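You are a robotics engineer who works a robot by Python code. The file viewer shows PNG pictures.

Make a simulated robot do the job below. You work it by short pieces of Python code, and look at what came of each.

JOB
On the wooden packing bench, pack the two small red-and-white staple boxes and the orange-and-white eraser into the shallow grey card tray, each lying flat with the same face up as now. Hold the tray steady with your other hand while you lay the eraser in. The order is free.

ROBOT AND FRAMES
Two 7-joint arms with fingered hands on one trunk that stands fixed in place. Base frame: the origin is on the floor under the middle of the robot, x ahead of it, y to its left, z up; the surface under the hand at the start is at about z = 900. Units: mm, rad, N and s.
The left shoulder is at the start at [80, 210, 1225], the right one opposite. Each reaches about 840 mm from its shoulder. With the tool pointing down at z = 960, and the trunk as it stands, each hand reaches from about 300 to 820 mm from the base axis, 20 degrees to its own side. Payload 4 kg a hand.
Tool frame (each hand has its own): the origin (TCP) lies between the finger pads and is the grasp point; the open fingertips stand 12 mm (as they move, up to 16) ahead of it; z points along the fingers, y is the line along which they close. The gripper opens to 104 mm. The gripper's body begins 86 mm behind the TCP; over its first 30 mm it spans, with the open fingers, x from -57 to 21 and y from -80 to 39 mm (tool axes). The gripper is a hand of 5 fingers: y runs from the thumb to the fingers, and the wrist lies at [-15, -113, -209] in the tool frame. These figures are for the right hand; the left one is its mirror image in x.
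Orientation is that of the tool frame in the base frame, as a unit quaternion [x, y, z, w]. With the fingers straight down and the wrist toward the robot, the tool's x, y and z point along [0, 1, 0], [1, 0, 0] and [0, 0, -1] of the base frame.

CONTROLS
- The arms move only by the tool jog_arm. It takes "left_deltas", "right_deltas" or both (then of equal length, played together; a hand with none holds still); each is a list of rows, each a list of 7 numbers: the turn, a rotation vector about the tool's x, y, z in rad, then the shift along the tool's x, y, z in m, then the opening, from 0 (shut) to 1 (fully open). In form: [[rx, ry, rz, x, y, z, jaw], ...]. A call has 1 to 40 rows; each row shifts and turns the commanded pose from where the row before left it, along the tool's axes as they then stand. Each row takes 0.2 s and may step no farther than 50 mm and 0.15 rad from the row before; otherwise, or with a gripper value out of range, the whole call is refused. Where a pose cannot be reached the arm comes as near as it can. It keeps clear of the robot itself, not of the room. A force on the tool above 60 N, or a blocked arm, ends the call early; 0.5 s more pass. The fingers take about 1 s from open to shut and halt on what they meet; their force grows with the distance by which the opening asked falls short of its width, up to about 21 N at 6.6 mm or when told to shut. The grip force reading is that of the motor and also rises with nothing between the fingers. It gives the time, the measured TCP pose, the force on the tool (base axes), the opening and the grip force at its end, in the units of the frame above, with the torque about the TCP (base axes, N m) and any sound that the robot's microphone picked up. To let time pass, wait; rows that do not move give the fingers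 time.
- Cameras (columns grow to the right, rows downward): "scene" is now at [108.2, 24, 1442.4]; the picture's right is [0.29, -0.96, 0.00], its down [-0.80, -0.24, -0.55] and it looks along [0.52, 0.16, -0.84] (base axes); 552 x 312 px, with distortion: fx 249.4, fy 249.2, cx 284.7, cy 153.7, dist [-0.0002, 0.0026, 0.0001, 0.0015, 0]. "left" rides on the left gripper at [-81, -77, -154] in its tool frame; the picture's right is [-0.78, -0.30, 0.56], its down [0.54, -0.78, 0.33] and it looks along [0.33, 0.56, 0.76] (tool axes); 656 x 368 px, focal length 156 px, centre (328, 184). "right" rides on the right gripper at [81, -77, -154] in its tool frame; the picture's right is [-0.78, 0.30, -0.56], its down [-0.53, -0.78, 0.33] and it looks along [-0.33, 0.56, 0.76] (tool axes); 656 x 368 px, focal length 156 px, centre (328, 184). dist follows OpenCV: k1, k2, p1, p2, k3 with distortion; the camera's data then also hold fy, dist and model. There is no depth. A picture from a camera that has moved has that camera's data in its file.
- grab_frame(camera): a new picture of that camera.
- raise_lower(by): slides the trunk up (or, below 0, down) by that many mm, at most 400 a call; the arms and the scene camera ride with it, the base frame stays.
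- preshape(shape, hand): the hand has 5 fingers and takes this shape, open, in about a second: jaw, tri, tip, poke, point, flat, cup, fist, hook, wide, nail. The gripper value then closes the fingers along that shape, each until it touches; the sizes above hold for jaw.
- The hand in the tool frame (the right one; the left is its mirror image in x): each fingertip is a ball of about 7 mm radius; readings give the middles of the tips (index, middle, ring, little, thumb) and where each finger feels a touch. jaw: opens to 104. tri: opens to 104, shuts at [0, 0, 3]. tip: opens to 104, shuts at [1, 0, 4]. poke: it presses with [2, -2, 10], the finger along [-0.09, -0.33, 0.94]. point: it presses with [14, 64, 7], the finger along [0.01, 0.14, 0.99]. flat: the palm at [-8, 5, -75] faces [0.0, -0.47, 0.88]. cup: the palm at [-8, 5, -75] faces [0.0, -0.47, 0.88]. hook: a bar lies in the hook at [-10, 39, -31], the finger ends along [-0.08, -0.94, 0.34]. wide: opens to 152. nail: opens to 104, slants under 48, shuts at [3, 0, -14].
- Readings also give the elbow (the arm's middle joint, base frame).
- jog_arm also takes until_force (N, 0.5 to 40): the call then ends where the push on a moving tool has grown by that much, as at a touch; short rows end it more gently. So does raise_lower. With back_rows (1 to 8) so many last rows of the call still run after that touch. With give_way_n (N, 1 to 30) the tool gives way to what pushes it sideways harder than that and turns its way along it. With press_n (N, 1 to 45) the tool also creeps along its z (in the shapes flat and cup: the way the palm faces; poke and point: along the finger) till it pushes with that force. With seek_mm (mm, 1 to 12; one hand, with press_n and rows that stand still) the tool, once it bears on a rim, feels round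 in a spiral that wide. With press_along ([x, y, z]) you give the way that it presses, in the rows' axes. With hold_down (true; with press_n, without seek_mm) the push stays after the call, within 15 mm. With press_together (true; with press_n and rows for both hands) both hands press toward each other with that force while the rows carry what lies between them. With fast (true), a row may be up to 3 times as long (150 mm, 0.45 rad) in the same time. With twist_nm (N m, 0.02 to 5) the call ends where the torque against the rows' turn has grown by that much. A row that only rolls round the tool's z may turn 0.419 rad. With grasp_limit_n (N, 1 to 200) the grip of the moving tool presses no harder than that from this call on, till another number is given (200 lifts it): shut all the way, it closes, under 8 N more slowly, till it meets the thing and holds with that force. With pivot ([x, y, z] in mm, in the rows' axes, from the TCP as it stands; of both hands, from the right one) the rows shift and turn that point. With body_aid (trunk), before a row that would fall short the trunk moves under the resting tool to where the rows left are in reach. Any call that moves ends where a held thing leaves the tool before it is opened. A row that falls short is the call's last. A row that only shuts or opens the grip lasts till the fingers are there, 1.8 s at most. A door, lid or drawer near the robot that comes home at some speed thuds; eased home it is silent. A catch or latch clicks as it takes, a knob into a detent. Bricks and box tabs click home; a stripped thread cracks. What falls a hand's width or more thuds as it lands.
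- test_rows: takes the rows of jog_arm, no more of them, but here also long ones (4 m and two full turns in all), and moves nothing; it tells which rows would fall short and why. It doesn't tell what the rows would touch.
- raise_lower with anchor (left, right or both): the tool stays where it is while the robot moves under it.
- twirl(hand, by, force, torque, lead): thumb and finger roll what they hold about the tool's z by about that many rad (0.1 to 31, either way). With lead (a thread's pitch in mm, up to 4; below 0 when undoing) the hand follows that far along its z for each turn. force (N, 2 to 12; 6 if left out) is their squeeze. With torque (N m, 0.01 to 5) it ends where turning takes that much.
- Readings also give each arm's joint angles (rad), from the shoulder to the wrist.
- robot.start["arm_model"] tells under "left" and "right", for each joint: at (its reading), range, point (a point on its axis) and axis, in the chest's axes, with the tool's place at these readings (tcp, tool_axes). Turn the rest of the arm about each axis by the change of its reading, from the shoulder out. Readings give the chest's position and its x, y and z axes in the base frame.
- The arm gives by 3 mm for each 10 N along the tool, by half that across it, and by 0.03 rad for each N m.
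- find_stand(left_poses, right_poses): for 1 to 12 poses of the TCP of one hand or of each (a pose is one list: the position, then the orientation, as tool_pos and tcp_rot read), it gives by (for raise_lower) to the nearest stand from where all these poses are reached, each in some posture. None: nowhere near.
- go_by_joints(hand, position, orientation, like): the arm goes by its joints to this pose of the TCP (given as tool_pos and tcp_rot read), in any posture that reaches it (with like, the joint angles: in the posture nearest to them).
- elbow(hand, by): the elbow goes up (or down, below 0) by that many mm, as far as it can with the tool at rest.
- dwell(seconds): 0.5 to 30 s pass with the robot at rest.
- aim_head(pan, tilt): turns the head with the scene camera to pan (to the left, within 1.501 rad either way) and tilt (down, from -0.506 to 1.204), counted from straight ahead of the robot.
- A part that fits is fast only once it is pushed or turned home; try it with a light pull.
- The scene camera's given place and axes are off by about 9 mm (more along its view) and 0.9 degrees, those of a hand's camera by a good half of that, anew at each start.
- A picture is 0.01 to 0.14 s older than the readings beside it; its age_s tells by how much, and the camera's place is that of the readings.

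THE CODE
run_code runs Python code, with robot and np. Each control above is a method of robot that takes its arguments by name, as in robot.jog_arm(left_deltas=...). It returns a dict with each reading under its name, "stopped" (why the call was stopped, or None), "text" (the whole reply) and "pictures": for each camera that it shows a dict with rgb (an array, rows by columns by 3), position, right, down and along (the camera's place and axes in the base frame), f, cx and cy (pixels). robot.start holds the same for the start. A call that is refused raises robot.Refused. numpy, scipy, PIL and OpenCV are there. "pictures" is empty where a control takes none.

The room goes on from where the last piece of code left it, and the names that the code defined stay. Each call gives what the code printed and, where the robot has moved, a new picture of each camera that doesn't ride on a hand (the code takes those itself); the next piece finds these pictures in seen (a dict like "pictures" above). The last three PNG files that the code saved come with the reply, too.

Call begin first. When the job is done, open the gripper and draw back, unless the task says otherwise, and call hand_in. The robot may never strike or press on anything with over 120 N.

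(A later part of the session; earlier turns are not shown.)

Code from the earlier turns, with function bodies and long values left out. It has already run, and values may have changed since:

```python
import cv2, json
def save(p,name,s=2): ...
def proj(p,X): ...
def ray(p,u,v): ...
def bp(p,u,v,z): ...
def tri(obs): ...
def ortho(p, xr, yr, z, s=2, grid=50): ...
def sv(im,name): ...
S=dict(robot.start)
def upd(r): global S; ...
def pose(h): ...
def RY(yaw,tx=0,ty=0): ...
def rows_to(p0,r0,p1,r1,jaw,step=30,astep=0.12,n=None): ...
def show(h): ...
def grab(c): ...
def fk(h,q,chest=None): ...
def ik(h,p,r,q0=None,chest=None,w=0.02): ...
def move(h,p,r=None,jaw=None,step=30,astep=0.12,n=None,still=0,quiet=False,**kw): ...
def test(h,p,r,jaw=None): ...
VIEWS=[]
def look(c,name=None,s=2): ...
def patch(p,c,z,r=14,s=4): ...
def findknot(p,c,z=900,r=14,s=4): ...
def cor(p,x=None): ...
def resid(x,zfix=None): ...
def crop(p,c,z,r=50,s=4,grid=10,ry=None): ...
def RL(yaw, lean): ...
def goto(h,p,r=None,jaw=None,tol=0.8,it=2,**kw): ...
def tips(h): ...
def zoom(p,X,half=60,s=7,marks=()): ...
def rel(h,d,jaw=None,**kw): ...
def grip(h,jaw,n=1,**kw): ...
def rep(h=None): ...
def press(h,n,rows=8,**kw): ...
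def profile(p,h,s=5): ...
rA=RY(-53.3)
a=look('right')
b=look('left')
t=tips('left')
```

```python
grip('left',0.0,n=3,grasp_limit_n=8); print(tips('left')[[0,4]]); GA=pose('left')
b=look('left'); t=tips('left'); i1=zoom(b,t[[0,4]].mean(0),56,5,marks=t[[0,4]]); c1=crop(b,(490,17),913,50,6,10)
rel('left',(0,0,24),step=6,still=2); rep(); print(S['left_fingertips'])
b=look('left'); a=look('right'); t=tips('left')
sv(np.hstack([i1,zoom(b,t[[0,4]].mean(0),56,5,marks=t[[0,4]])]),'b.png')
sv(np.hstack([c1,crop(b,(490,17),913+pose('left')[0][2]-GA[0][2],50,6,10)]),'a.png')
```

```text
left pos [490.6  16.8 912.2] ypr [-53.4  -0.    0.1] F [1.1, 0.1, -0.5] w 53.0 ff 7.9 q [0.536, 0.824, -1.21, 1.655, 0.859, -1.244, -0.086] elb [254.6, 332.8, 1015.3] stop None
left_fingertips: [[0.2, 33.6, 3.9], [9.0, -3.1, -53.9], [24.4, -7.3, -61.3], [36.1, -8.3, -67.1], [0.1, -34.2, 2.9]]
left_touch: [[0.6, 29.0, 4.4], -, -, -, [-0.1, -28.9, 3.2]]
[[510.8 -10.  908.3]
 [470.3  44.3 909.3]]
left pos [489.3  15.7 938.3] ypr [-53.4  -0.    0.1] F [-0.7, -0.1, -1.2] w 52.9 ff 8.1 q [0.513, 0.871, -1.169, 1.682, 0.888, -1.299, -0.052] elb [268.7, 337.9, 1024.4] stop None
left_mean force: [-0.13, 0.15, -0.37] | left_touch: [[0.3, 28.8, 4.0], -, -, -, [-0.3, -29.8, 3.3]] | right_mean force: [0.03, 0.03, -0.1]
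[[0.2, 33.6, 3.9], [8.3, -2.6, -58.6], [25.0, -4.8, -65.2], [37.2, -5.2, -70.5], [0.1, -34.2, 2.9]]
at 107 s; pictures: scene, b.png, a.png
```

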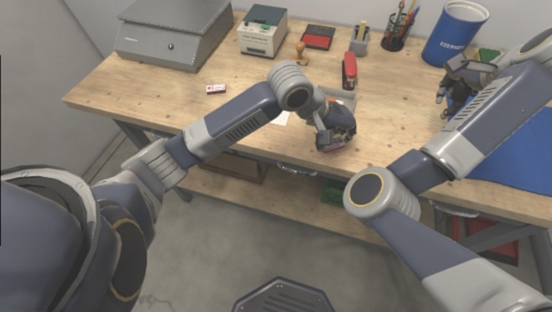

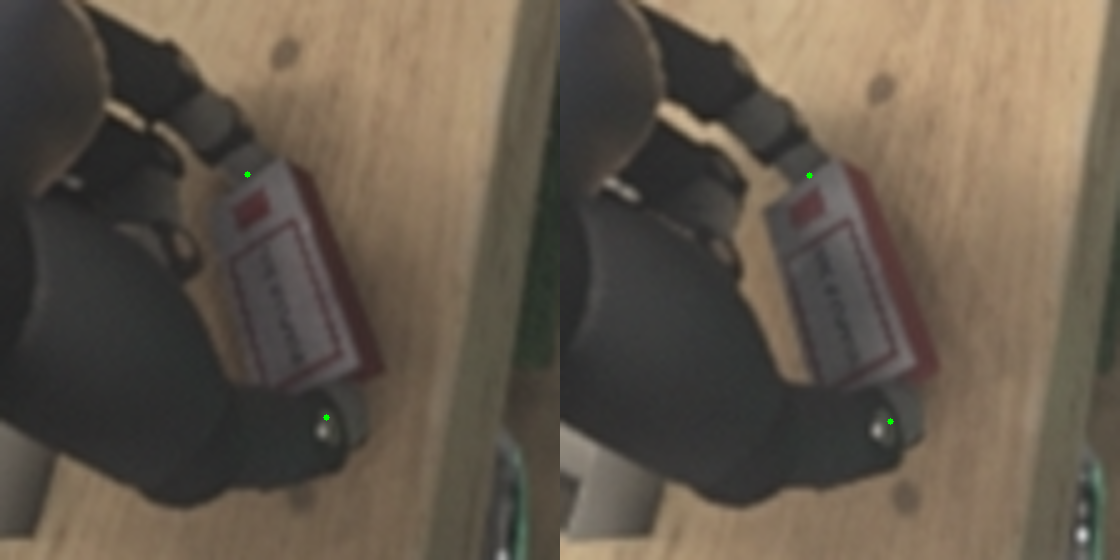

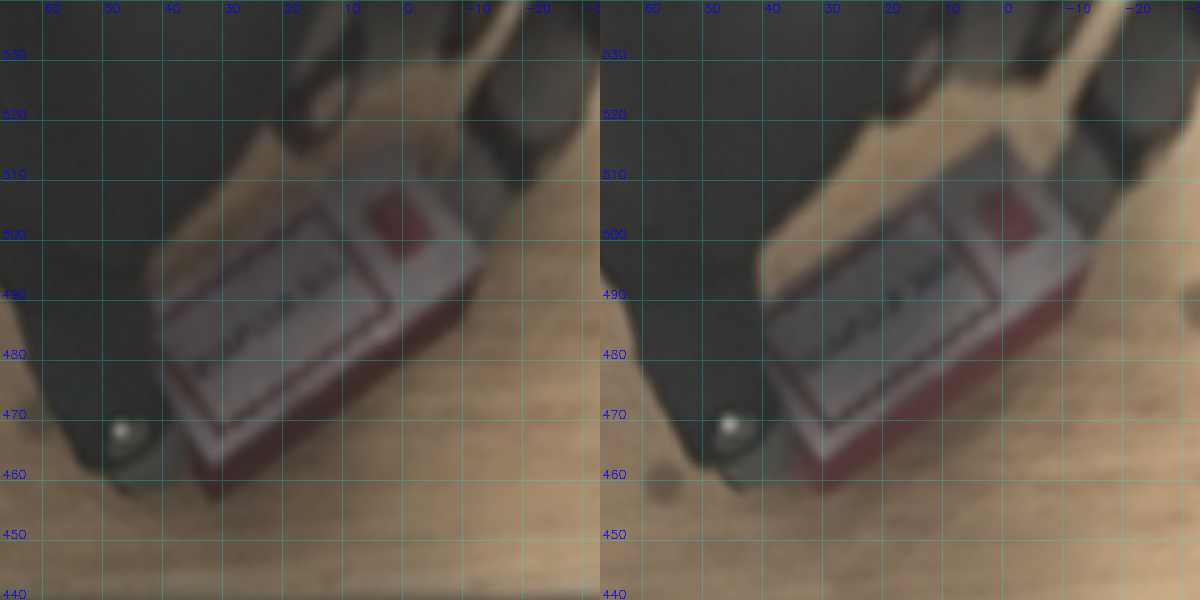

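```python
rel('left',(0,0,30),step=10,quiet=True)
rT=RY(-91)
move('left',(626,42,965),rT,step=15,astep=0.07)
goto('left',(626,42,948),rT,step=8); rep()
a=look('right'); b=look('left'); t=tips('left'); print(t[[0,4]])
sv(np.hstack([crop(v,(630,45),z,90,3.5,10) for v,z in ((a,929),(b,929))]),'a.png')
sv(np.hstack([crop(v,(630,45),z,90,3.5,10) for v,z in ((a,914),(b,pose('left')[0][2]+1))]),'b.png')
```

```text
left pos [626.8  43.6 965.8] ypr [-90.8  -0.2   0.1] F [0.1, 0.3, -0.1] w 52.9 ff 8.0 q [0.134, 1.3, -0.906, 0.581, 1.484, -1.47, -1.269] elb [360.4, 263.4, 1132.5] stop None
left pos [626.1  40.1 948.6] ypr [-91.    0.1  -0. ] F [-0.2, -0.3, 0.0] w 52.9 ff 8.0 q [0.119, 1.278, -0.908, 0.559, 1.471, -1.45, -1.295] elb [360.2, 259.1, 1124.2] stop None
left_touch: [[0.0, 29.1, 3.3], -, -, -, [-0.6, -28.9, 3.1]]
[[625.7   6.5 944.6]
 [626.8  74.3 945.8]]
at 113 s; pictures: scene, a.png, b.png
```

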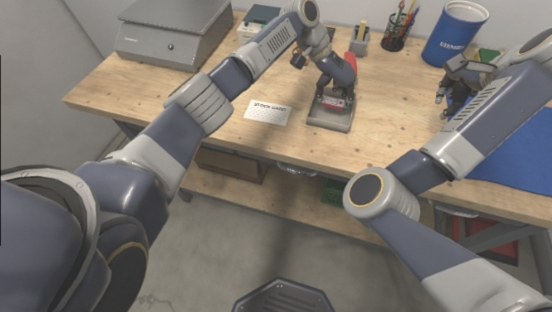

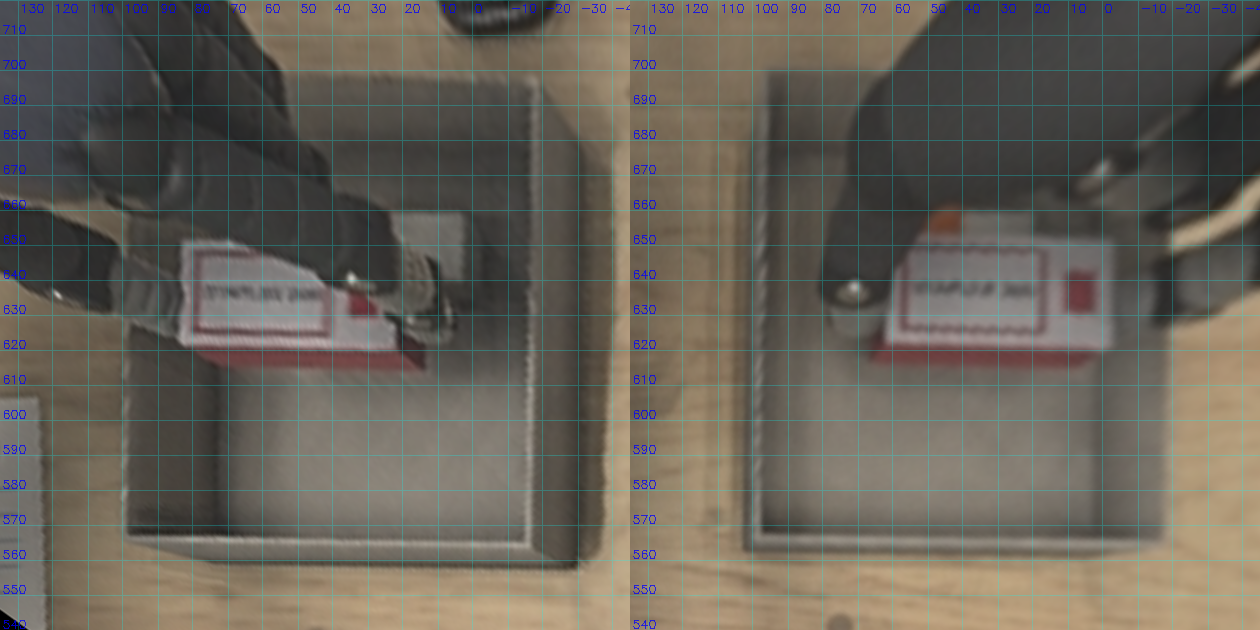

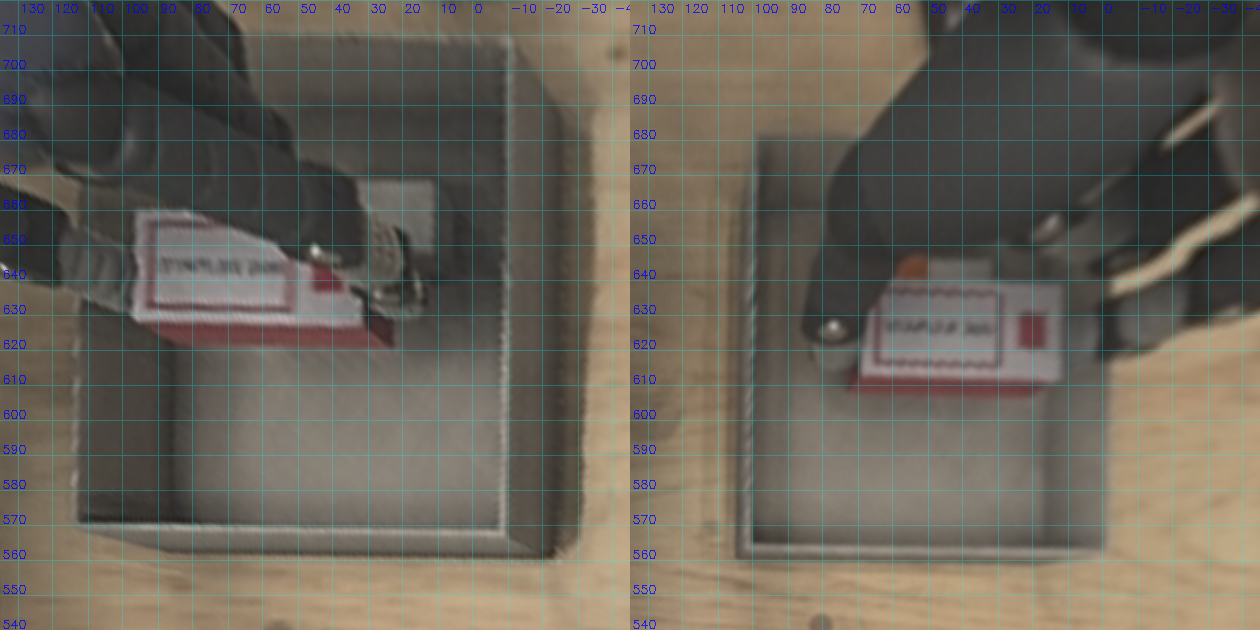

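```python
goto('left',(625,40.3,934),rT,step=5,it=1); rep()
move('left',(625,40.3,923),rT,step=3,until_force=4); rep()
move('left',(625,40.3,916.5),rT,step=2,until_force=4); rep()
press('left',1.5,rows=8)
upd(robot.dwell(seconds=0.6)); show('left'); rep()
a=look('right'); b=look('left'); t=tips('left'); print(t[[0,4]])
sv(np.hstack([crop(v,(630,45),z,90,3.5,10) for v,z in ((a,929),(b,929))]),'a.png')
sv(np.hstack([zoom(a,t[[0,4]].mean(0),80,4,marks=t[[0,4]]),zoom(b,t[[0,4]].mean(0),64,5,marks=t[[0,4]])]),'b.png')
```

```text
left pos [623.   39.4 932.6] ypr [-91.1  -0.2   0. ] F [0.1, 0.4, -0.4] w 52.9 ff 7.8 q [0.124, 1.264, -0.949, 0.553, 1.51, -1.417, -1.312] elb [360.2, 259.3, 1120.3] stop None
left_touch: [[0.0, 29.2, 3.9], -, -, -, [-0.5, -29.8, 3.2]]
left pos [626.2  40.2 923.5] ypr [-90.8   0.1   0.1] F [0.4, -0.2, -0.4] w 52.9 ff 7.9 q [0.115, 1.253, -0.949, 0.534, 1.501, -1.4, -1.326] elb [359.4, 261.0, 1118.6] stop None
left_touch: [[0.6, 29.9, 4.0], -, -, -, [-1.0, -28.1, 3.5]]
left pos [623.8  40.5 917.2] ypr [-90.8   0.1   0.1] F [-0.3, 0.1, -0.3] w 52.9 ff 7.7 q [0.117, 1.241, -0.949, 0.534, 1.497, -1.393, -1.333] elb [355.9, 260.3, 1115.3] stop None
left_touch: [[-0.4, 29.3, 3.2], -, -, -, [0.0, -29.4, 2.3]]
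left pos [623.6  40.3 916.7] ypr [-90.8   0.1   0.1] F [1.0, 0.4, 1.7] w 52.6 ff 7.9 q [0.117, 1.239, -0.949, 0.534, 1.497, -1.391, -1.333] elb [355.9, 260.3, 1115.3] stop None
left_mean force: [0.31, 0.56, 1.16] | left_touch: [[-0.5, 28.7, 4.0], -, -, -, [0.9, -28.9, 2.5]] | right_mean force: [0.08, 0.23, -0.06]
left pos [623.6  40.3 916.7] ypr [-90.8   0.1   0.1] F [0.6, 0.6, 1.5] w 52.6 ff 7.8 q [0.117, 1.239, -0.949, 0.534, 1.497, -1.391, -1.333] elb [355.9, 260.3, 1115.3] stop None
left_mean force: [0.34, 0.83, 1.22] | left_touch: [[-0.1, 28.7, 4.1], -, -, -, [0.6, -29.1, 3.6]] | right_mean force: [-0.08, 0.06, 0.34]
[[623.3   6.7 912.7]
 [624.2  74.5 913.9]]
at 119 s; pictures: scene, a.png, b.png
```

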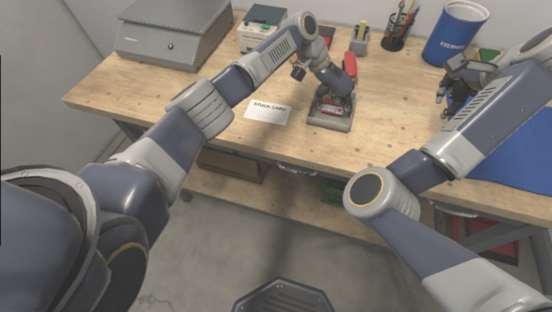

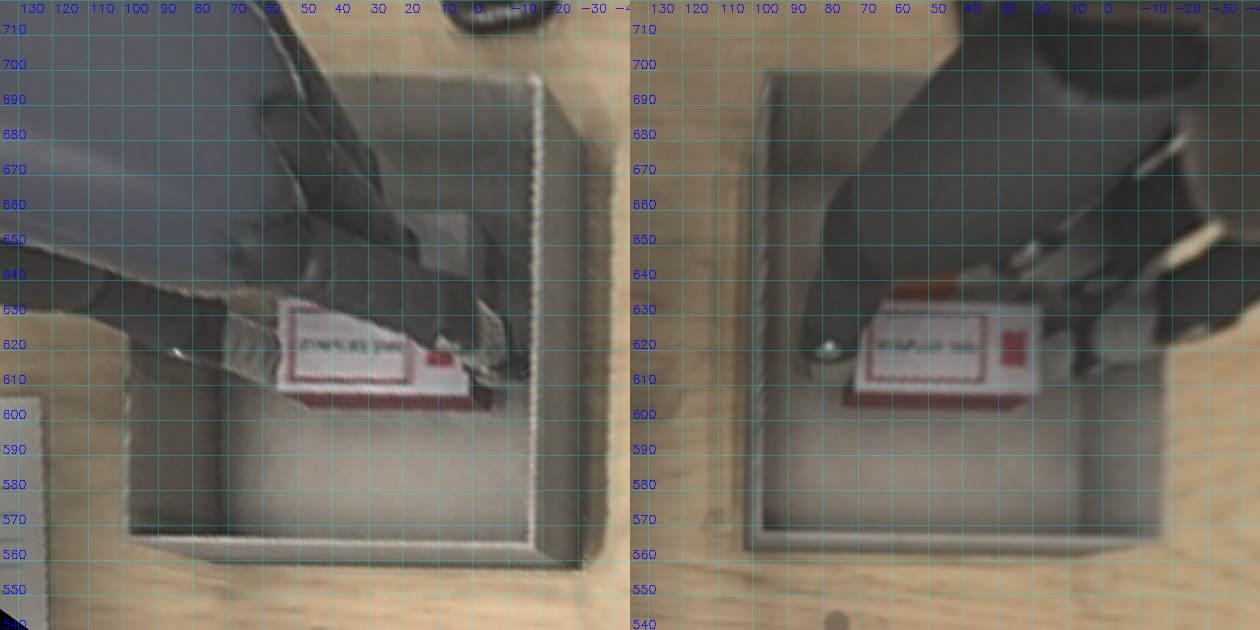

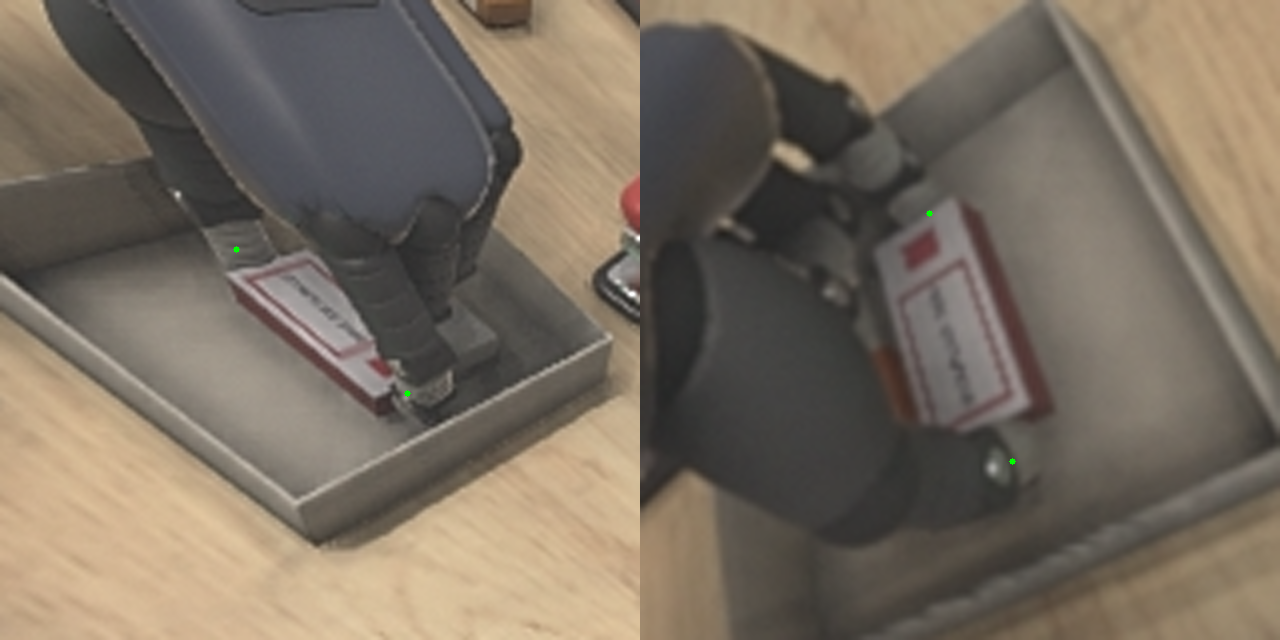

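```python
grip('left',0.595,n=4); rep()
rel('left',(0,0,12),step=3); rep()
rel('left',(0,0,50),step=10); rep()
move('left',(600,200,1000),RY(-70),step=25)
a=look('right'); b=look('left')
sv(np.hstack([crop(v,(630,45),z,90,3.5,10) for v,z in ((a,917),(b,917))]),'a.png')
sv(np.hstack([zoom(a,(630,42,915),80,4),zoom(b,(630,42,915),64,5)]),'b.png')
```

```text
left pos [626.3  40.2 917.7] ypr [-90.8   0.1   0.1] F [0.0, -0.8, 0.5] w 63.4 ff 0.2 q [0.115, 1.239, -0.949, 0.534, 1.496, -1.391, -1.333] elb [355.9, 260.3, 1115.3] stop None
left_fingertips: [[0.8, 37.7, 4.0], [8.1, -3.9, -47.4], [25.4, -5.6, -56.9], [36.1, -8.9, -63.8], [-0.3, -38.6, 2.9]]
left_mean force: [0.22, 0.29, 0.37] | right_mean force: [-0.03, -0.03, -0.06]
left pos [624.3  40.1 927. ] ypr [-90.8   0.1   0.1] F [-0.6, 0.2, 0.5] w 63.4 ff 0.1 q [0.12, 1.255, -0.942, 0.546, 1.494, -1.408, -1.316] elb [356.5, 257.9, 1121.7] stop None

left pos [624.5  39.2 978.4] ypr [-90.8   0.1   0.1] F [0.8, -0.6, -0.5] w 63.4 ff 0.1 q [0.134, 1.319, -0.915, 0.604, 1.491, -1.484, -1.236] elb [363.8, 260.7, 1137.8] stop None

left pos [600.4 199.  997.4] ypr [-70.3   0.2   0. ] F [0.3, -0.1, -0.8] w 63.5 ff 0.1 q [0.599, 1.211, -0.922, 1.025, 1.435, -1.515, -0.96] elb [297.8, 377.8, 1106.5] stop None
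at 127 s; pictures: scene, a.png, b.png
```

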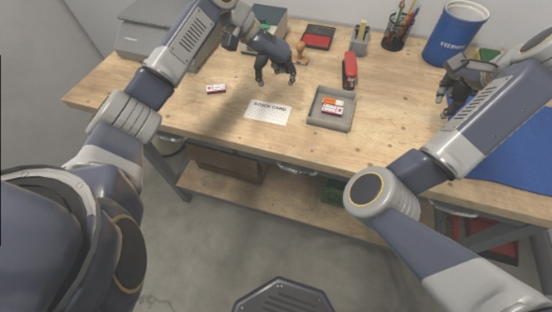

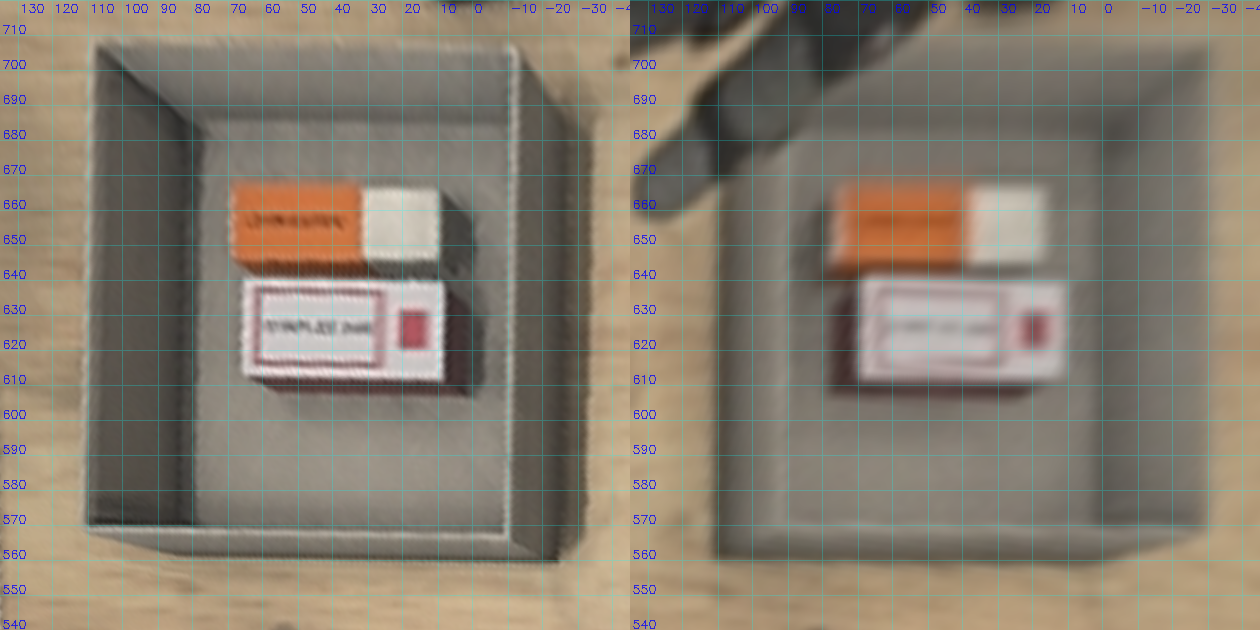

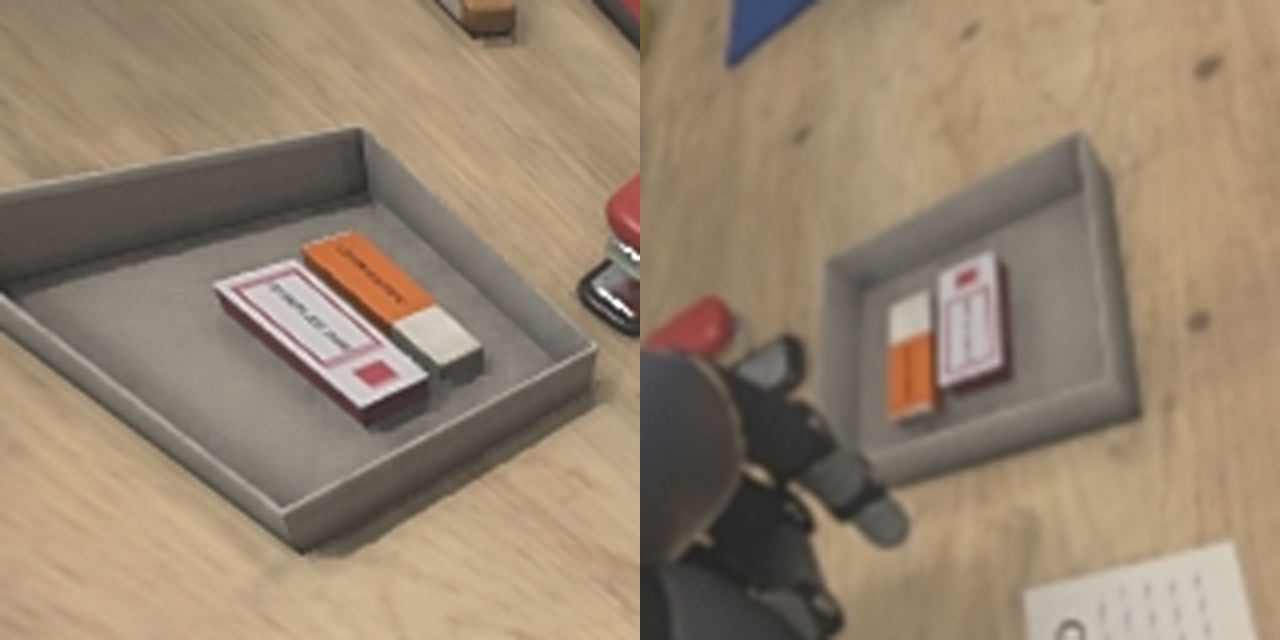

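```python
sv(np.hstack([crop(VIEWS[i],(618,402),913,50,4,10) for i in (8,9,10)]),'b.png')
for ln in (0,-8,-12,-16):
    q,e,ea,pts=ik('left',np.array([618,402,912.]),RL(-65,ln)); print(ln,np.round(q,2).tolist(),round(e,1),pts[3],pts[5])
rB=RL(-65,-12)
print(test('left',(616,402,990),rB))
goto('left',(616,402,990),rB,jaw=0.72,step=25,it=0,still=1)
b=look('left','left.png'); sv(crop(b,(618,402),913,50,7,10),'a.png')
```

```text
0 [0.6, 1.34, -0.86, 0.16, 1.49, -1.5, -1.68] 0.0 [ 310.9  386.8 1144. ] [ 583.6  511.2 1121.2]
-8 [0.76, 1.2, -0.88, 0.55, 1.44, -1.41, -1.58] 0.0 [ 269.9  411.6 1104.9] [ 557.   498.8 1121.2]
-12 [0.81, 1.15, -0.89, 0.68, 1.42, -1.36, -1.56] 0.0 [ 254.4  416.8 1091.2] [ 543.9  492.7 1119.7]
-16 [0.86, 1.11, -0.89, 0.79, 1.39, -1.32, -1.56] 0.0 [ 240.3  419.7 1078.7] [ 530.8  486.6 1117.2]
every row is in reach
left fingertips at the last pose, as now bent (base frame): [[633.0, 369.0, 988.0], [612.0, 406.0, 1040.0], [624.0, 415.0, 1051.0], [633.0, 421.0, 1061.0], [599.0, 439.0, 989.0]]
left pos [615.  403.5 993.2] ypr [-64.9  -0.1  11.9] F [0.1, -0.4, -0.1] w 77.3 ff 0.0 q [0.848, 1.264, -0.853, 0.791, 1.433, -1.491, -1.421] elb [256.2, 431.2, 1123.1] stop None
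at 129 s; pictures: scene, b.png, left.png, a.png
```

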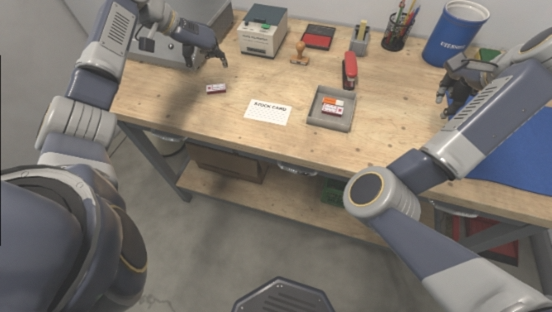

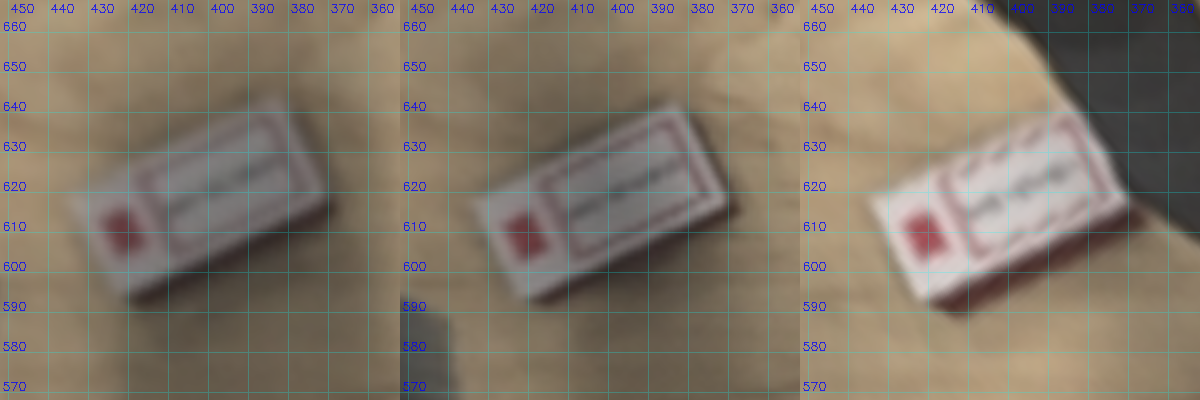

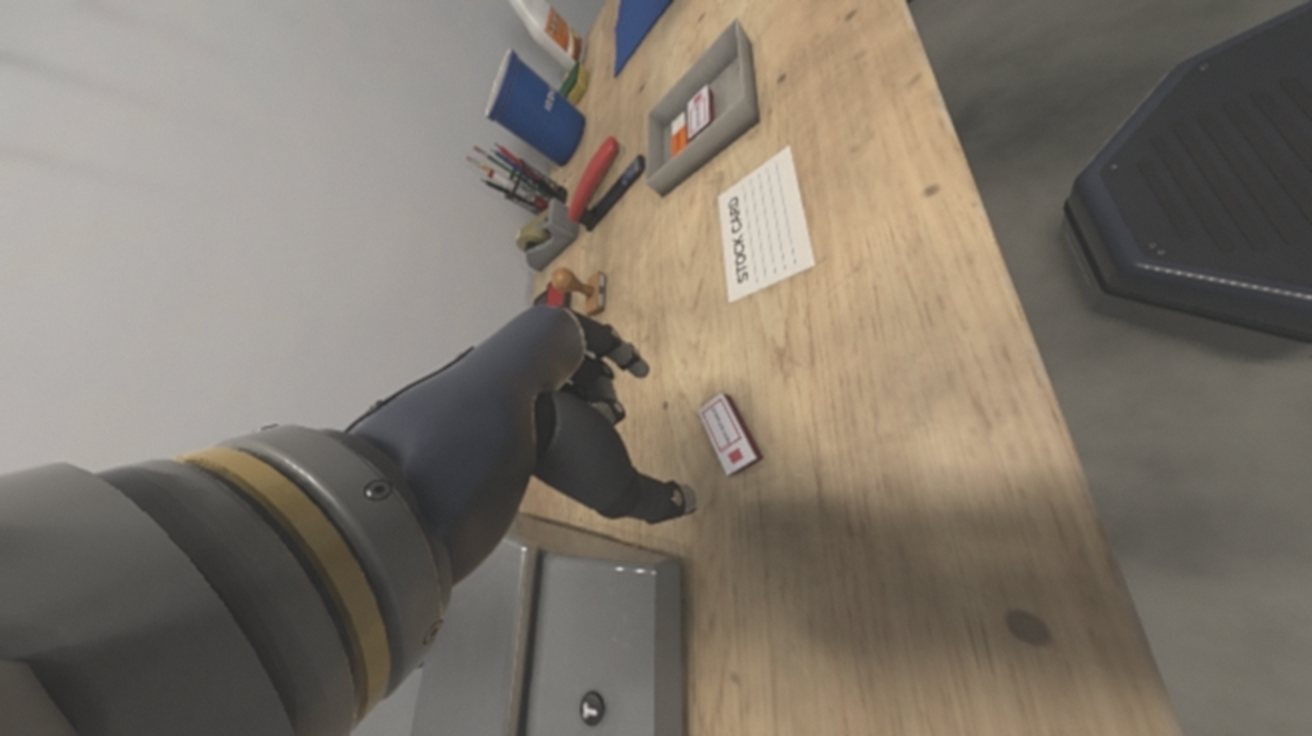

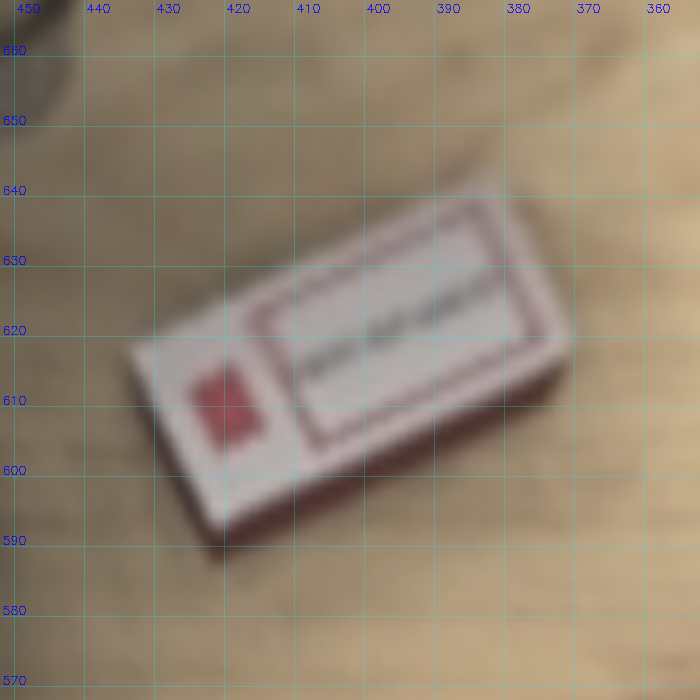

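```python
rB=RL(-63.7,-12)
goto('left',(617.6,401.3,945),rB,step=15,it=1)
goto('left',(617.6,401.3,925),rB,step=8,it=1)
move('left',(617.6,401.3,912.7),rB,step=2,until_force=4); rep(); 
upd(robot.dwell(seconds=0.6)); show('left'); rep(); t=tips('left'); print(t[[0,4]],t[[0,4]].mean(0))
b=look('left')
sv(np.hstack([crop(b,(618,402),913,50,5.6,10),zoom(b,t[[0,4]].mean(0),56,5,marks=t[[0,4]])]),'b.png')
```

```text
left pos [615.5 401.3 944.9] ypr [-63.6  -0.   12.1] F [0.4, -0.2, -0.1] w 77.3 ff 0.1 q [0.848, 1.171, -0.86, 0.792, 1.388, -1.414, -1.454] elb [249.8, 419.5, 1090.4] stop None
left pos [619.6 403.1 923.9] ypr [-63.6   0.   12. ] F [-0.7, -0.2, 0.5] w 77.3 ff 0.1 q [0.827, 1.152, -0.855, 0.735, 1.381, -1.382, -1.503] elb [251.6, 417.9, 1087.0] stop None
left pos [615.8 401.7 912.6] ypr [-64.1  -0.2  11.5] F [0.4, 0.4, 1.3] w 77.3 ff 0.1 q [0.826, 1.136, -0.855, 0.726, 1.379, -1.381, -1.522] elb [248.7, 414.6, 1084.8] stop None

left pos [615.8 401.6 912.7] ypr [-64.1  -0.2  11.5] F [0.4, -0.1, 0.6] w 77.3 ff 0.1 q [0.826, 1.136, -0.855, 0.728, 1.379, -1.381, -1.52] elb [248.7, 414.6, 1084.8] stop None
left_mean force: [0.02, -0.08, -0.02] | right_mean force: [0.48, -0.03, 0.03]
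[[635.2 362.2 909.9]
 [596.4 443.4 909.3]] [615.8 402.8 909.6]
at 134 s; pictures: scene, b.png
```

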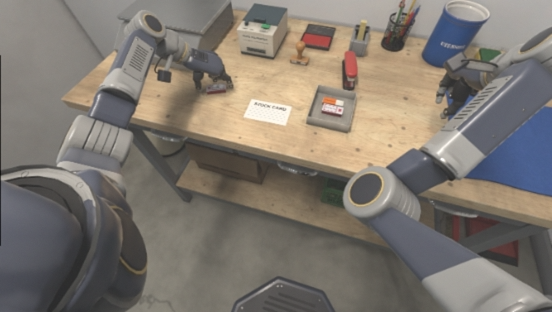

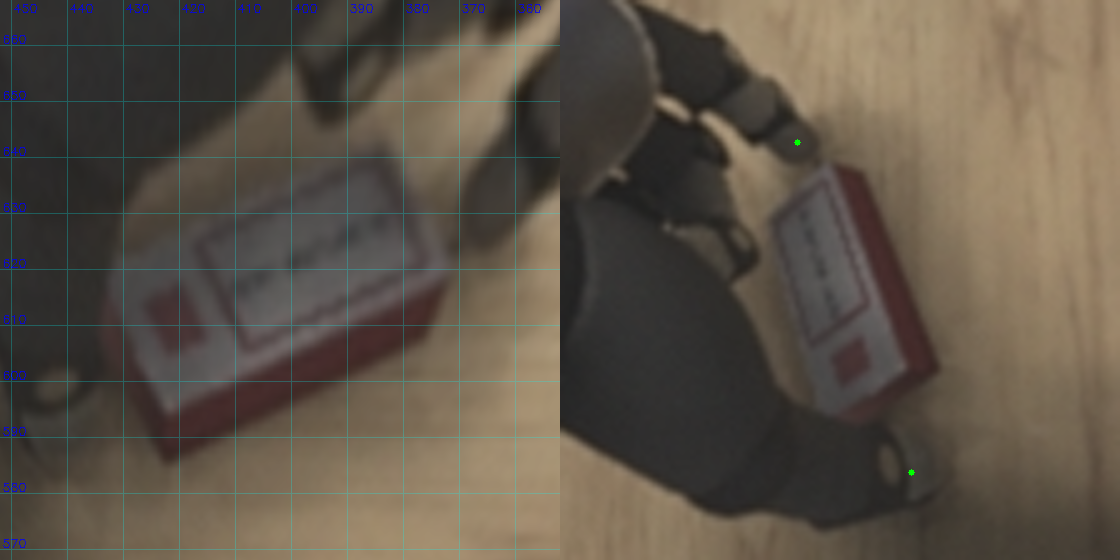

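```python
rel('left',(1.3,0,0),n=1,still=2); t=tips('left'); print(t[[0,4]].mean(0))
grip('left',0.0,n=3,grasp_limit_n=8); print(tips('left')[[0,4]]); GB=pose('left')
b=look('left'); t=tips('left'); i1=zoom(b,t[[0,4]].mean(0),56,5,marks=t[[0,4]]); c1=crop(b,(618,402),913.5,50,6,10)
rel('left',(0,0,24),step=6,still=2); rep(); print(S['left_fingertips'])
b=look('left'); t=tips('left')
sv(np.hstack([i1,zoom(b,t[[0,4]].mean(0),56,5,marks=t[[0,4]])]),'b.png')
sv(np.hstack([c1,crop(b,(618,402),913.5+pose('left')[0][2]-GB[0][2],50,6,10)]),'a.png')
```

```text
left pos [617.1 400.8 914.4] ypr [-64.1  -0.2  11.5] F [0.7, -0.3, 0.1] w 77.3 ff 0.1 q [0.819, 1.14, -0.853, 0.716, 1.379, -1.379, -1.525] elb [250.8, 414.3, 1085.2] stop None
[617.1 402.  911.3]
left pos [617.  400.9 914.1] ypr [-64.1  -0.2  11.5] F [-0.1, -0.7, 0.5] w 52.6 ff 7.9 q [0.819, 1.14, -0.853, 0.716, 1.379, -1.379, -1.525] elb [250.8, 414.3, 1085.2] stop None
left_fingertips: [[1.3, 32.4, 3.9], [8.2, -4.7, -52.1], [24.9, -6.7, -60.8], [35.9, -7.5, -66.9], [-0.3, -36.6, 3.7]]
left_touch: [[0.3, 27.8, 3.3], -, -, -, [-0.2, -30.1, 2.6]]
[[633.  372.6 910.6]
 [601.4 434.  910.3]]
left pos [616.8 400.4 938.7] ypr [-64.1  -0.2  11.5] F [-0.2, 0.7, -0.4] w 52.4 ff 8.1 q [0.836, 1.18, -0.88, 0.75, 1.412, -1.405, -1.478] elb [252.9, 422.9, 1099.2] stop None
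left_mean force: [0.15, 0.23, -0.22] | left_touch: [[-0.3, 27.7, 3.8], -, -, -, [0.1, -29.6, 2.4]] | right_mean force: [-0.05, 0.08, -0.27]
[[-1.1, 32.2, 4.0], [8.3, -3.4, -58.9], [24.7, -5.2, -64.2], [36.6, -5.3, -69.8], [-0.3, -36.6, 3.7]]
at 138 s; pictures: scene, b.png, a.png
```

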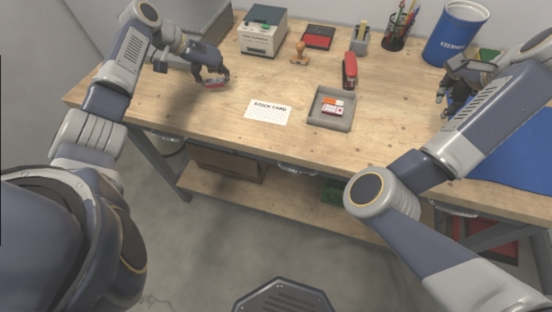

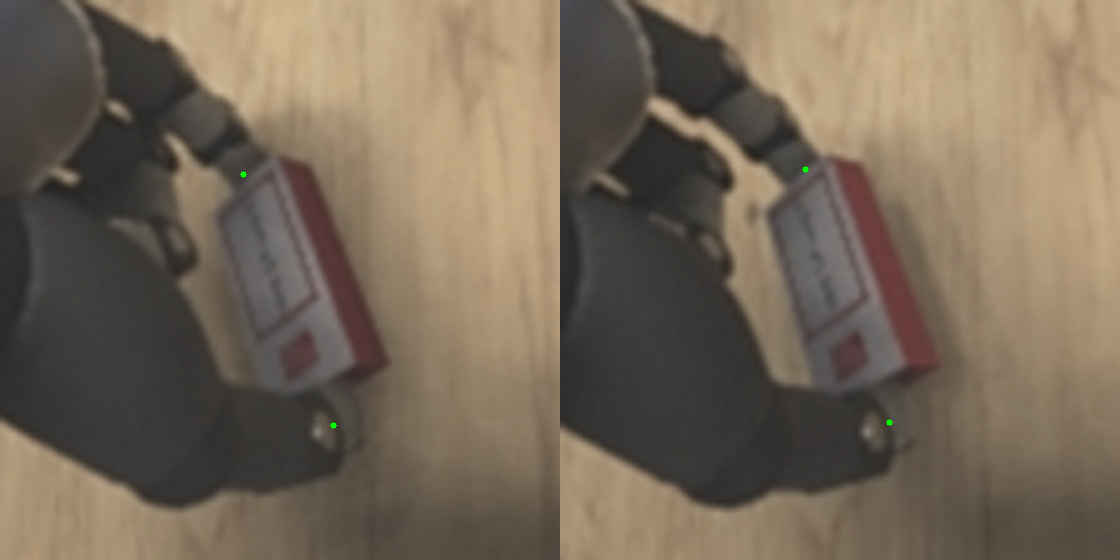

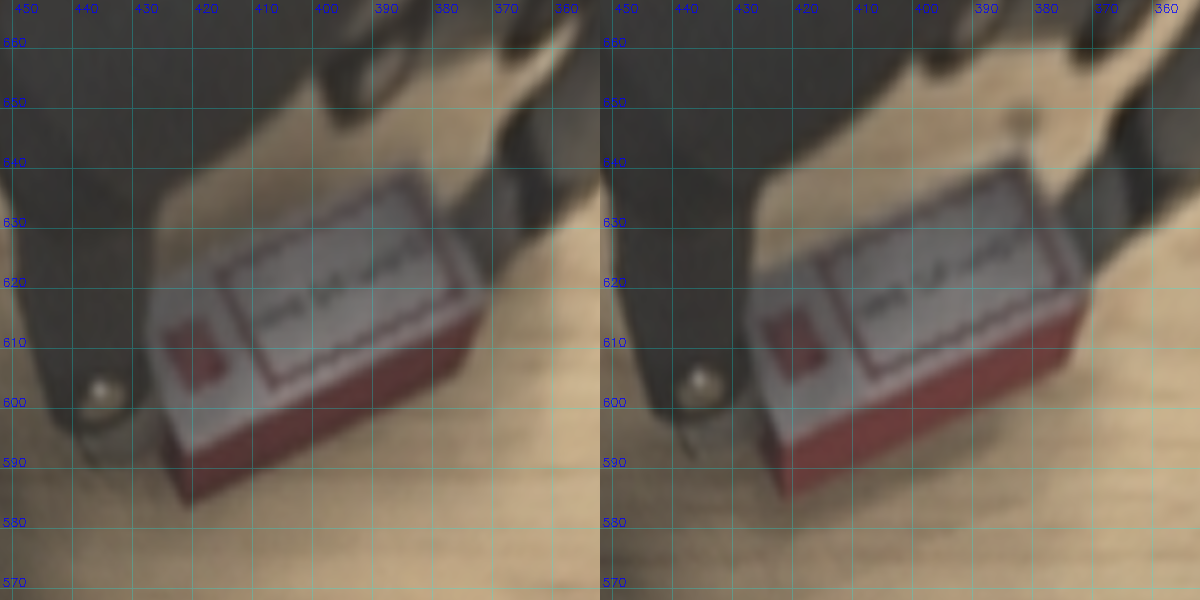

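```python
rel('left',(0,0,35),step=12,quiet=True)
rT2=RL(-91.3,-11.5)
move('left',(589,42,972),rT2,step=20,astep=0.07)
goto('left',(589,40,950),rT2,step=8,it=1); rep()
a=look('right'); b=look('left'); t=tips('left'); print(t[[0,4]])
sv(np.hstack([crop(v,(630,45),z,90,3.5,10) for v,z in ((a,929),(b,929))]),'a.png')
sv(np.hstack([crop(v,(630,45),z,90,3.5,10) for v,z in ((b,918),(b,pose('left')[0][2]-0.5))]),'b.png')
```

```text
left pos [588.6  43.7 970.5] ypr [-90.9   0.5  11.5] F [0.5, -0.1, -1.2] w 52.5 ff 8.2 q [0.354, 1.14, -1.0, 1.131, 1.367, -1.351, -1.087] elb [326.0, 320.1, 1090.6] stop None
left pos [589.1  39.9 950.4] ypr [-91.4   0.1  11.5] F [0.3, 0.3, -0.5] w 52.5 ff 8.5 q [0.349, 1.098, -1.004, 1.114, 1.356, -1.318, -1.127] elb [322.0, 315.3, 1078.0] stop None
left_touch: [[0.2, 27.4, 3.9], -, -, -, [0.4, -30.8, 3.3]]
[[589.8   8.7 946.1]
 [590.4  76.5 946.8]]
at 145 s; pictures: scene, a.png, b.png
```

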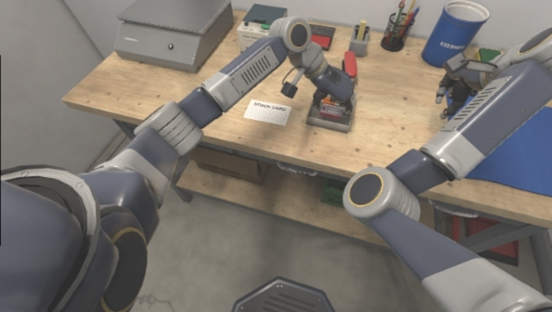

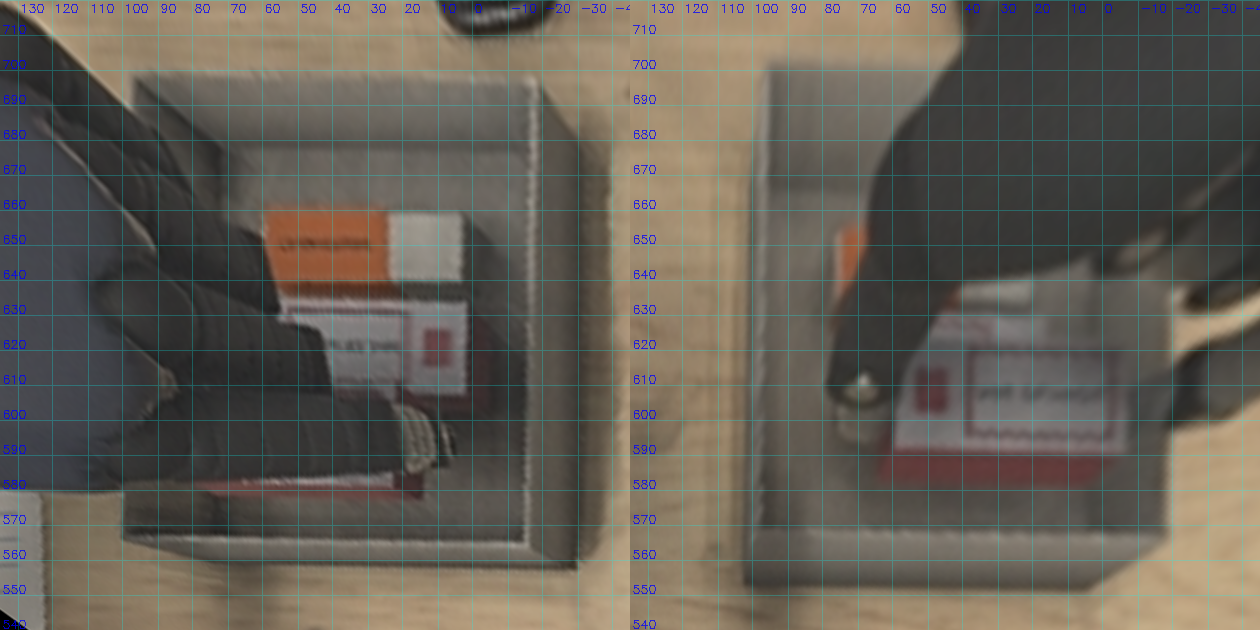

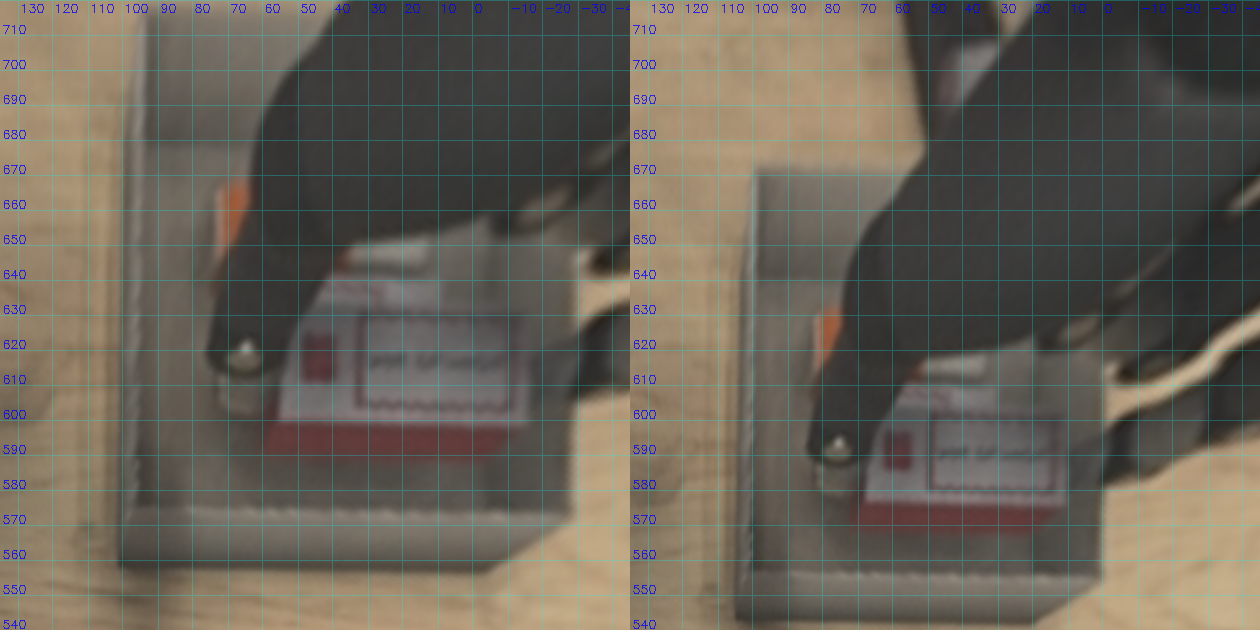

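```python
move('left',(589.3,40,935),rT2,step=5); rep()
move('left',(589.3,40,924),rT2,step=3,until_force=4); rep()
move('left',(589.3,40,919),rT2,step=2,until_force=4); rep()
press('left',1.5,rows=8)
upd(robot.dwell(seconds=0.6)); show('left'); rep()
a=look('right'); b=look('left'); t=tips('left'); print(t[[0,4]])
sv(np.hstack([crop(v,(630,45),z,90,3.5,10) for v,z in ((a,918),(b,918))]),'a.png')
sv(np.hstack([zoom(a,t[[0,4]].mean(0),80,4,marks=t[[0,4]]),zoom(b,t[[0,4]].mean(0),64,5,marks=t[[0,4]])]),'b.png')
```

```text
left pos [589.  40. 935.] ypr [-91.3  -0.6  11.7] F [0.0, 0.6, -0.4] w 52.5 ff 7.8 q [0.351, 1.068, -1.005, 1.101, 1.349, -1.295, -1.157] elb [317.5, 316.2, 1071.3] stop None
left_touch: [[0.2, 28.0, 4.0], -, -, -, [0.3, -30.3, 3.4]]
left pos [589.4  39.7 923.2] ypr [-91.2  -0.1  11.5] F [0.7, 0.7, -0.2] w 52.5 ff 8.0 q [0.344, 1.052, -1.012, 1.082, 1.337, -1.281, -1.171] elb [314.2, 310.7, 1068.3] stop None
left_touch: [[0.2, 26.9, 3.9], -, -, -, [0.1, -29.8, 3.7]]
left pos [589.2  40.5 918.6] ypr [-91.2  -0.1  11.5] F [0.7, 0.3, -0.7] w 52.5 ff 8.0 q [0.346, 1.044, -1.014, 1.08, 1.333, -1.274, -1.178] elb [311.1, 313.0, 1066.0] stop None
left_touch: [[0.0, 28.1, 3.6], -, -, -, [-0.2, -30.7, 2.5]]
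left pos [590.2  39.7 916.9] ypr [-91.2  -0.1  11.5] F [-1.3, 0.5, 1.1] w 52.5 ff 8.0 q [0.344, 1.042, -1.012, 1.075, 1.333, -1.272, -1.183] elb [312.4, 309.5, 1063.6] stop None
left_mean force: [-0.18, 0.03, 0.76] | left_touch: [[0.0, 28.0, 4.1], -, -, -, [-0.4, -30.2, 2.7]] | right_mean force: [-0.21, 0.25, -0.22]
left pos [590.2  39.7 916.9] ypr [-91.2  -0.1  11.5] F [-0.2, -0.3, 2.2] w 52.5 ff 7.8 q [0.344, 1.042, -1.012, 1.075, 1.333, -1.272, -1.183] elb [312.4, 309.5, 1063.6] stop None
left_mean force: [0.04, -0.1, 0.94] | left_touch: [[0.5, 28.2, 3.5], -, -, -, [0.4, -30.2, 2.6]] | right_mean force: [-0.22, 0.17, -0.27]
[[591.    8.5 912.8]
 [591.4  76.3 913.1]]
at 151 s; pictures: scene, a.png, b.png
```

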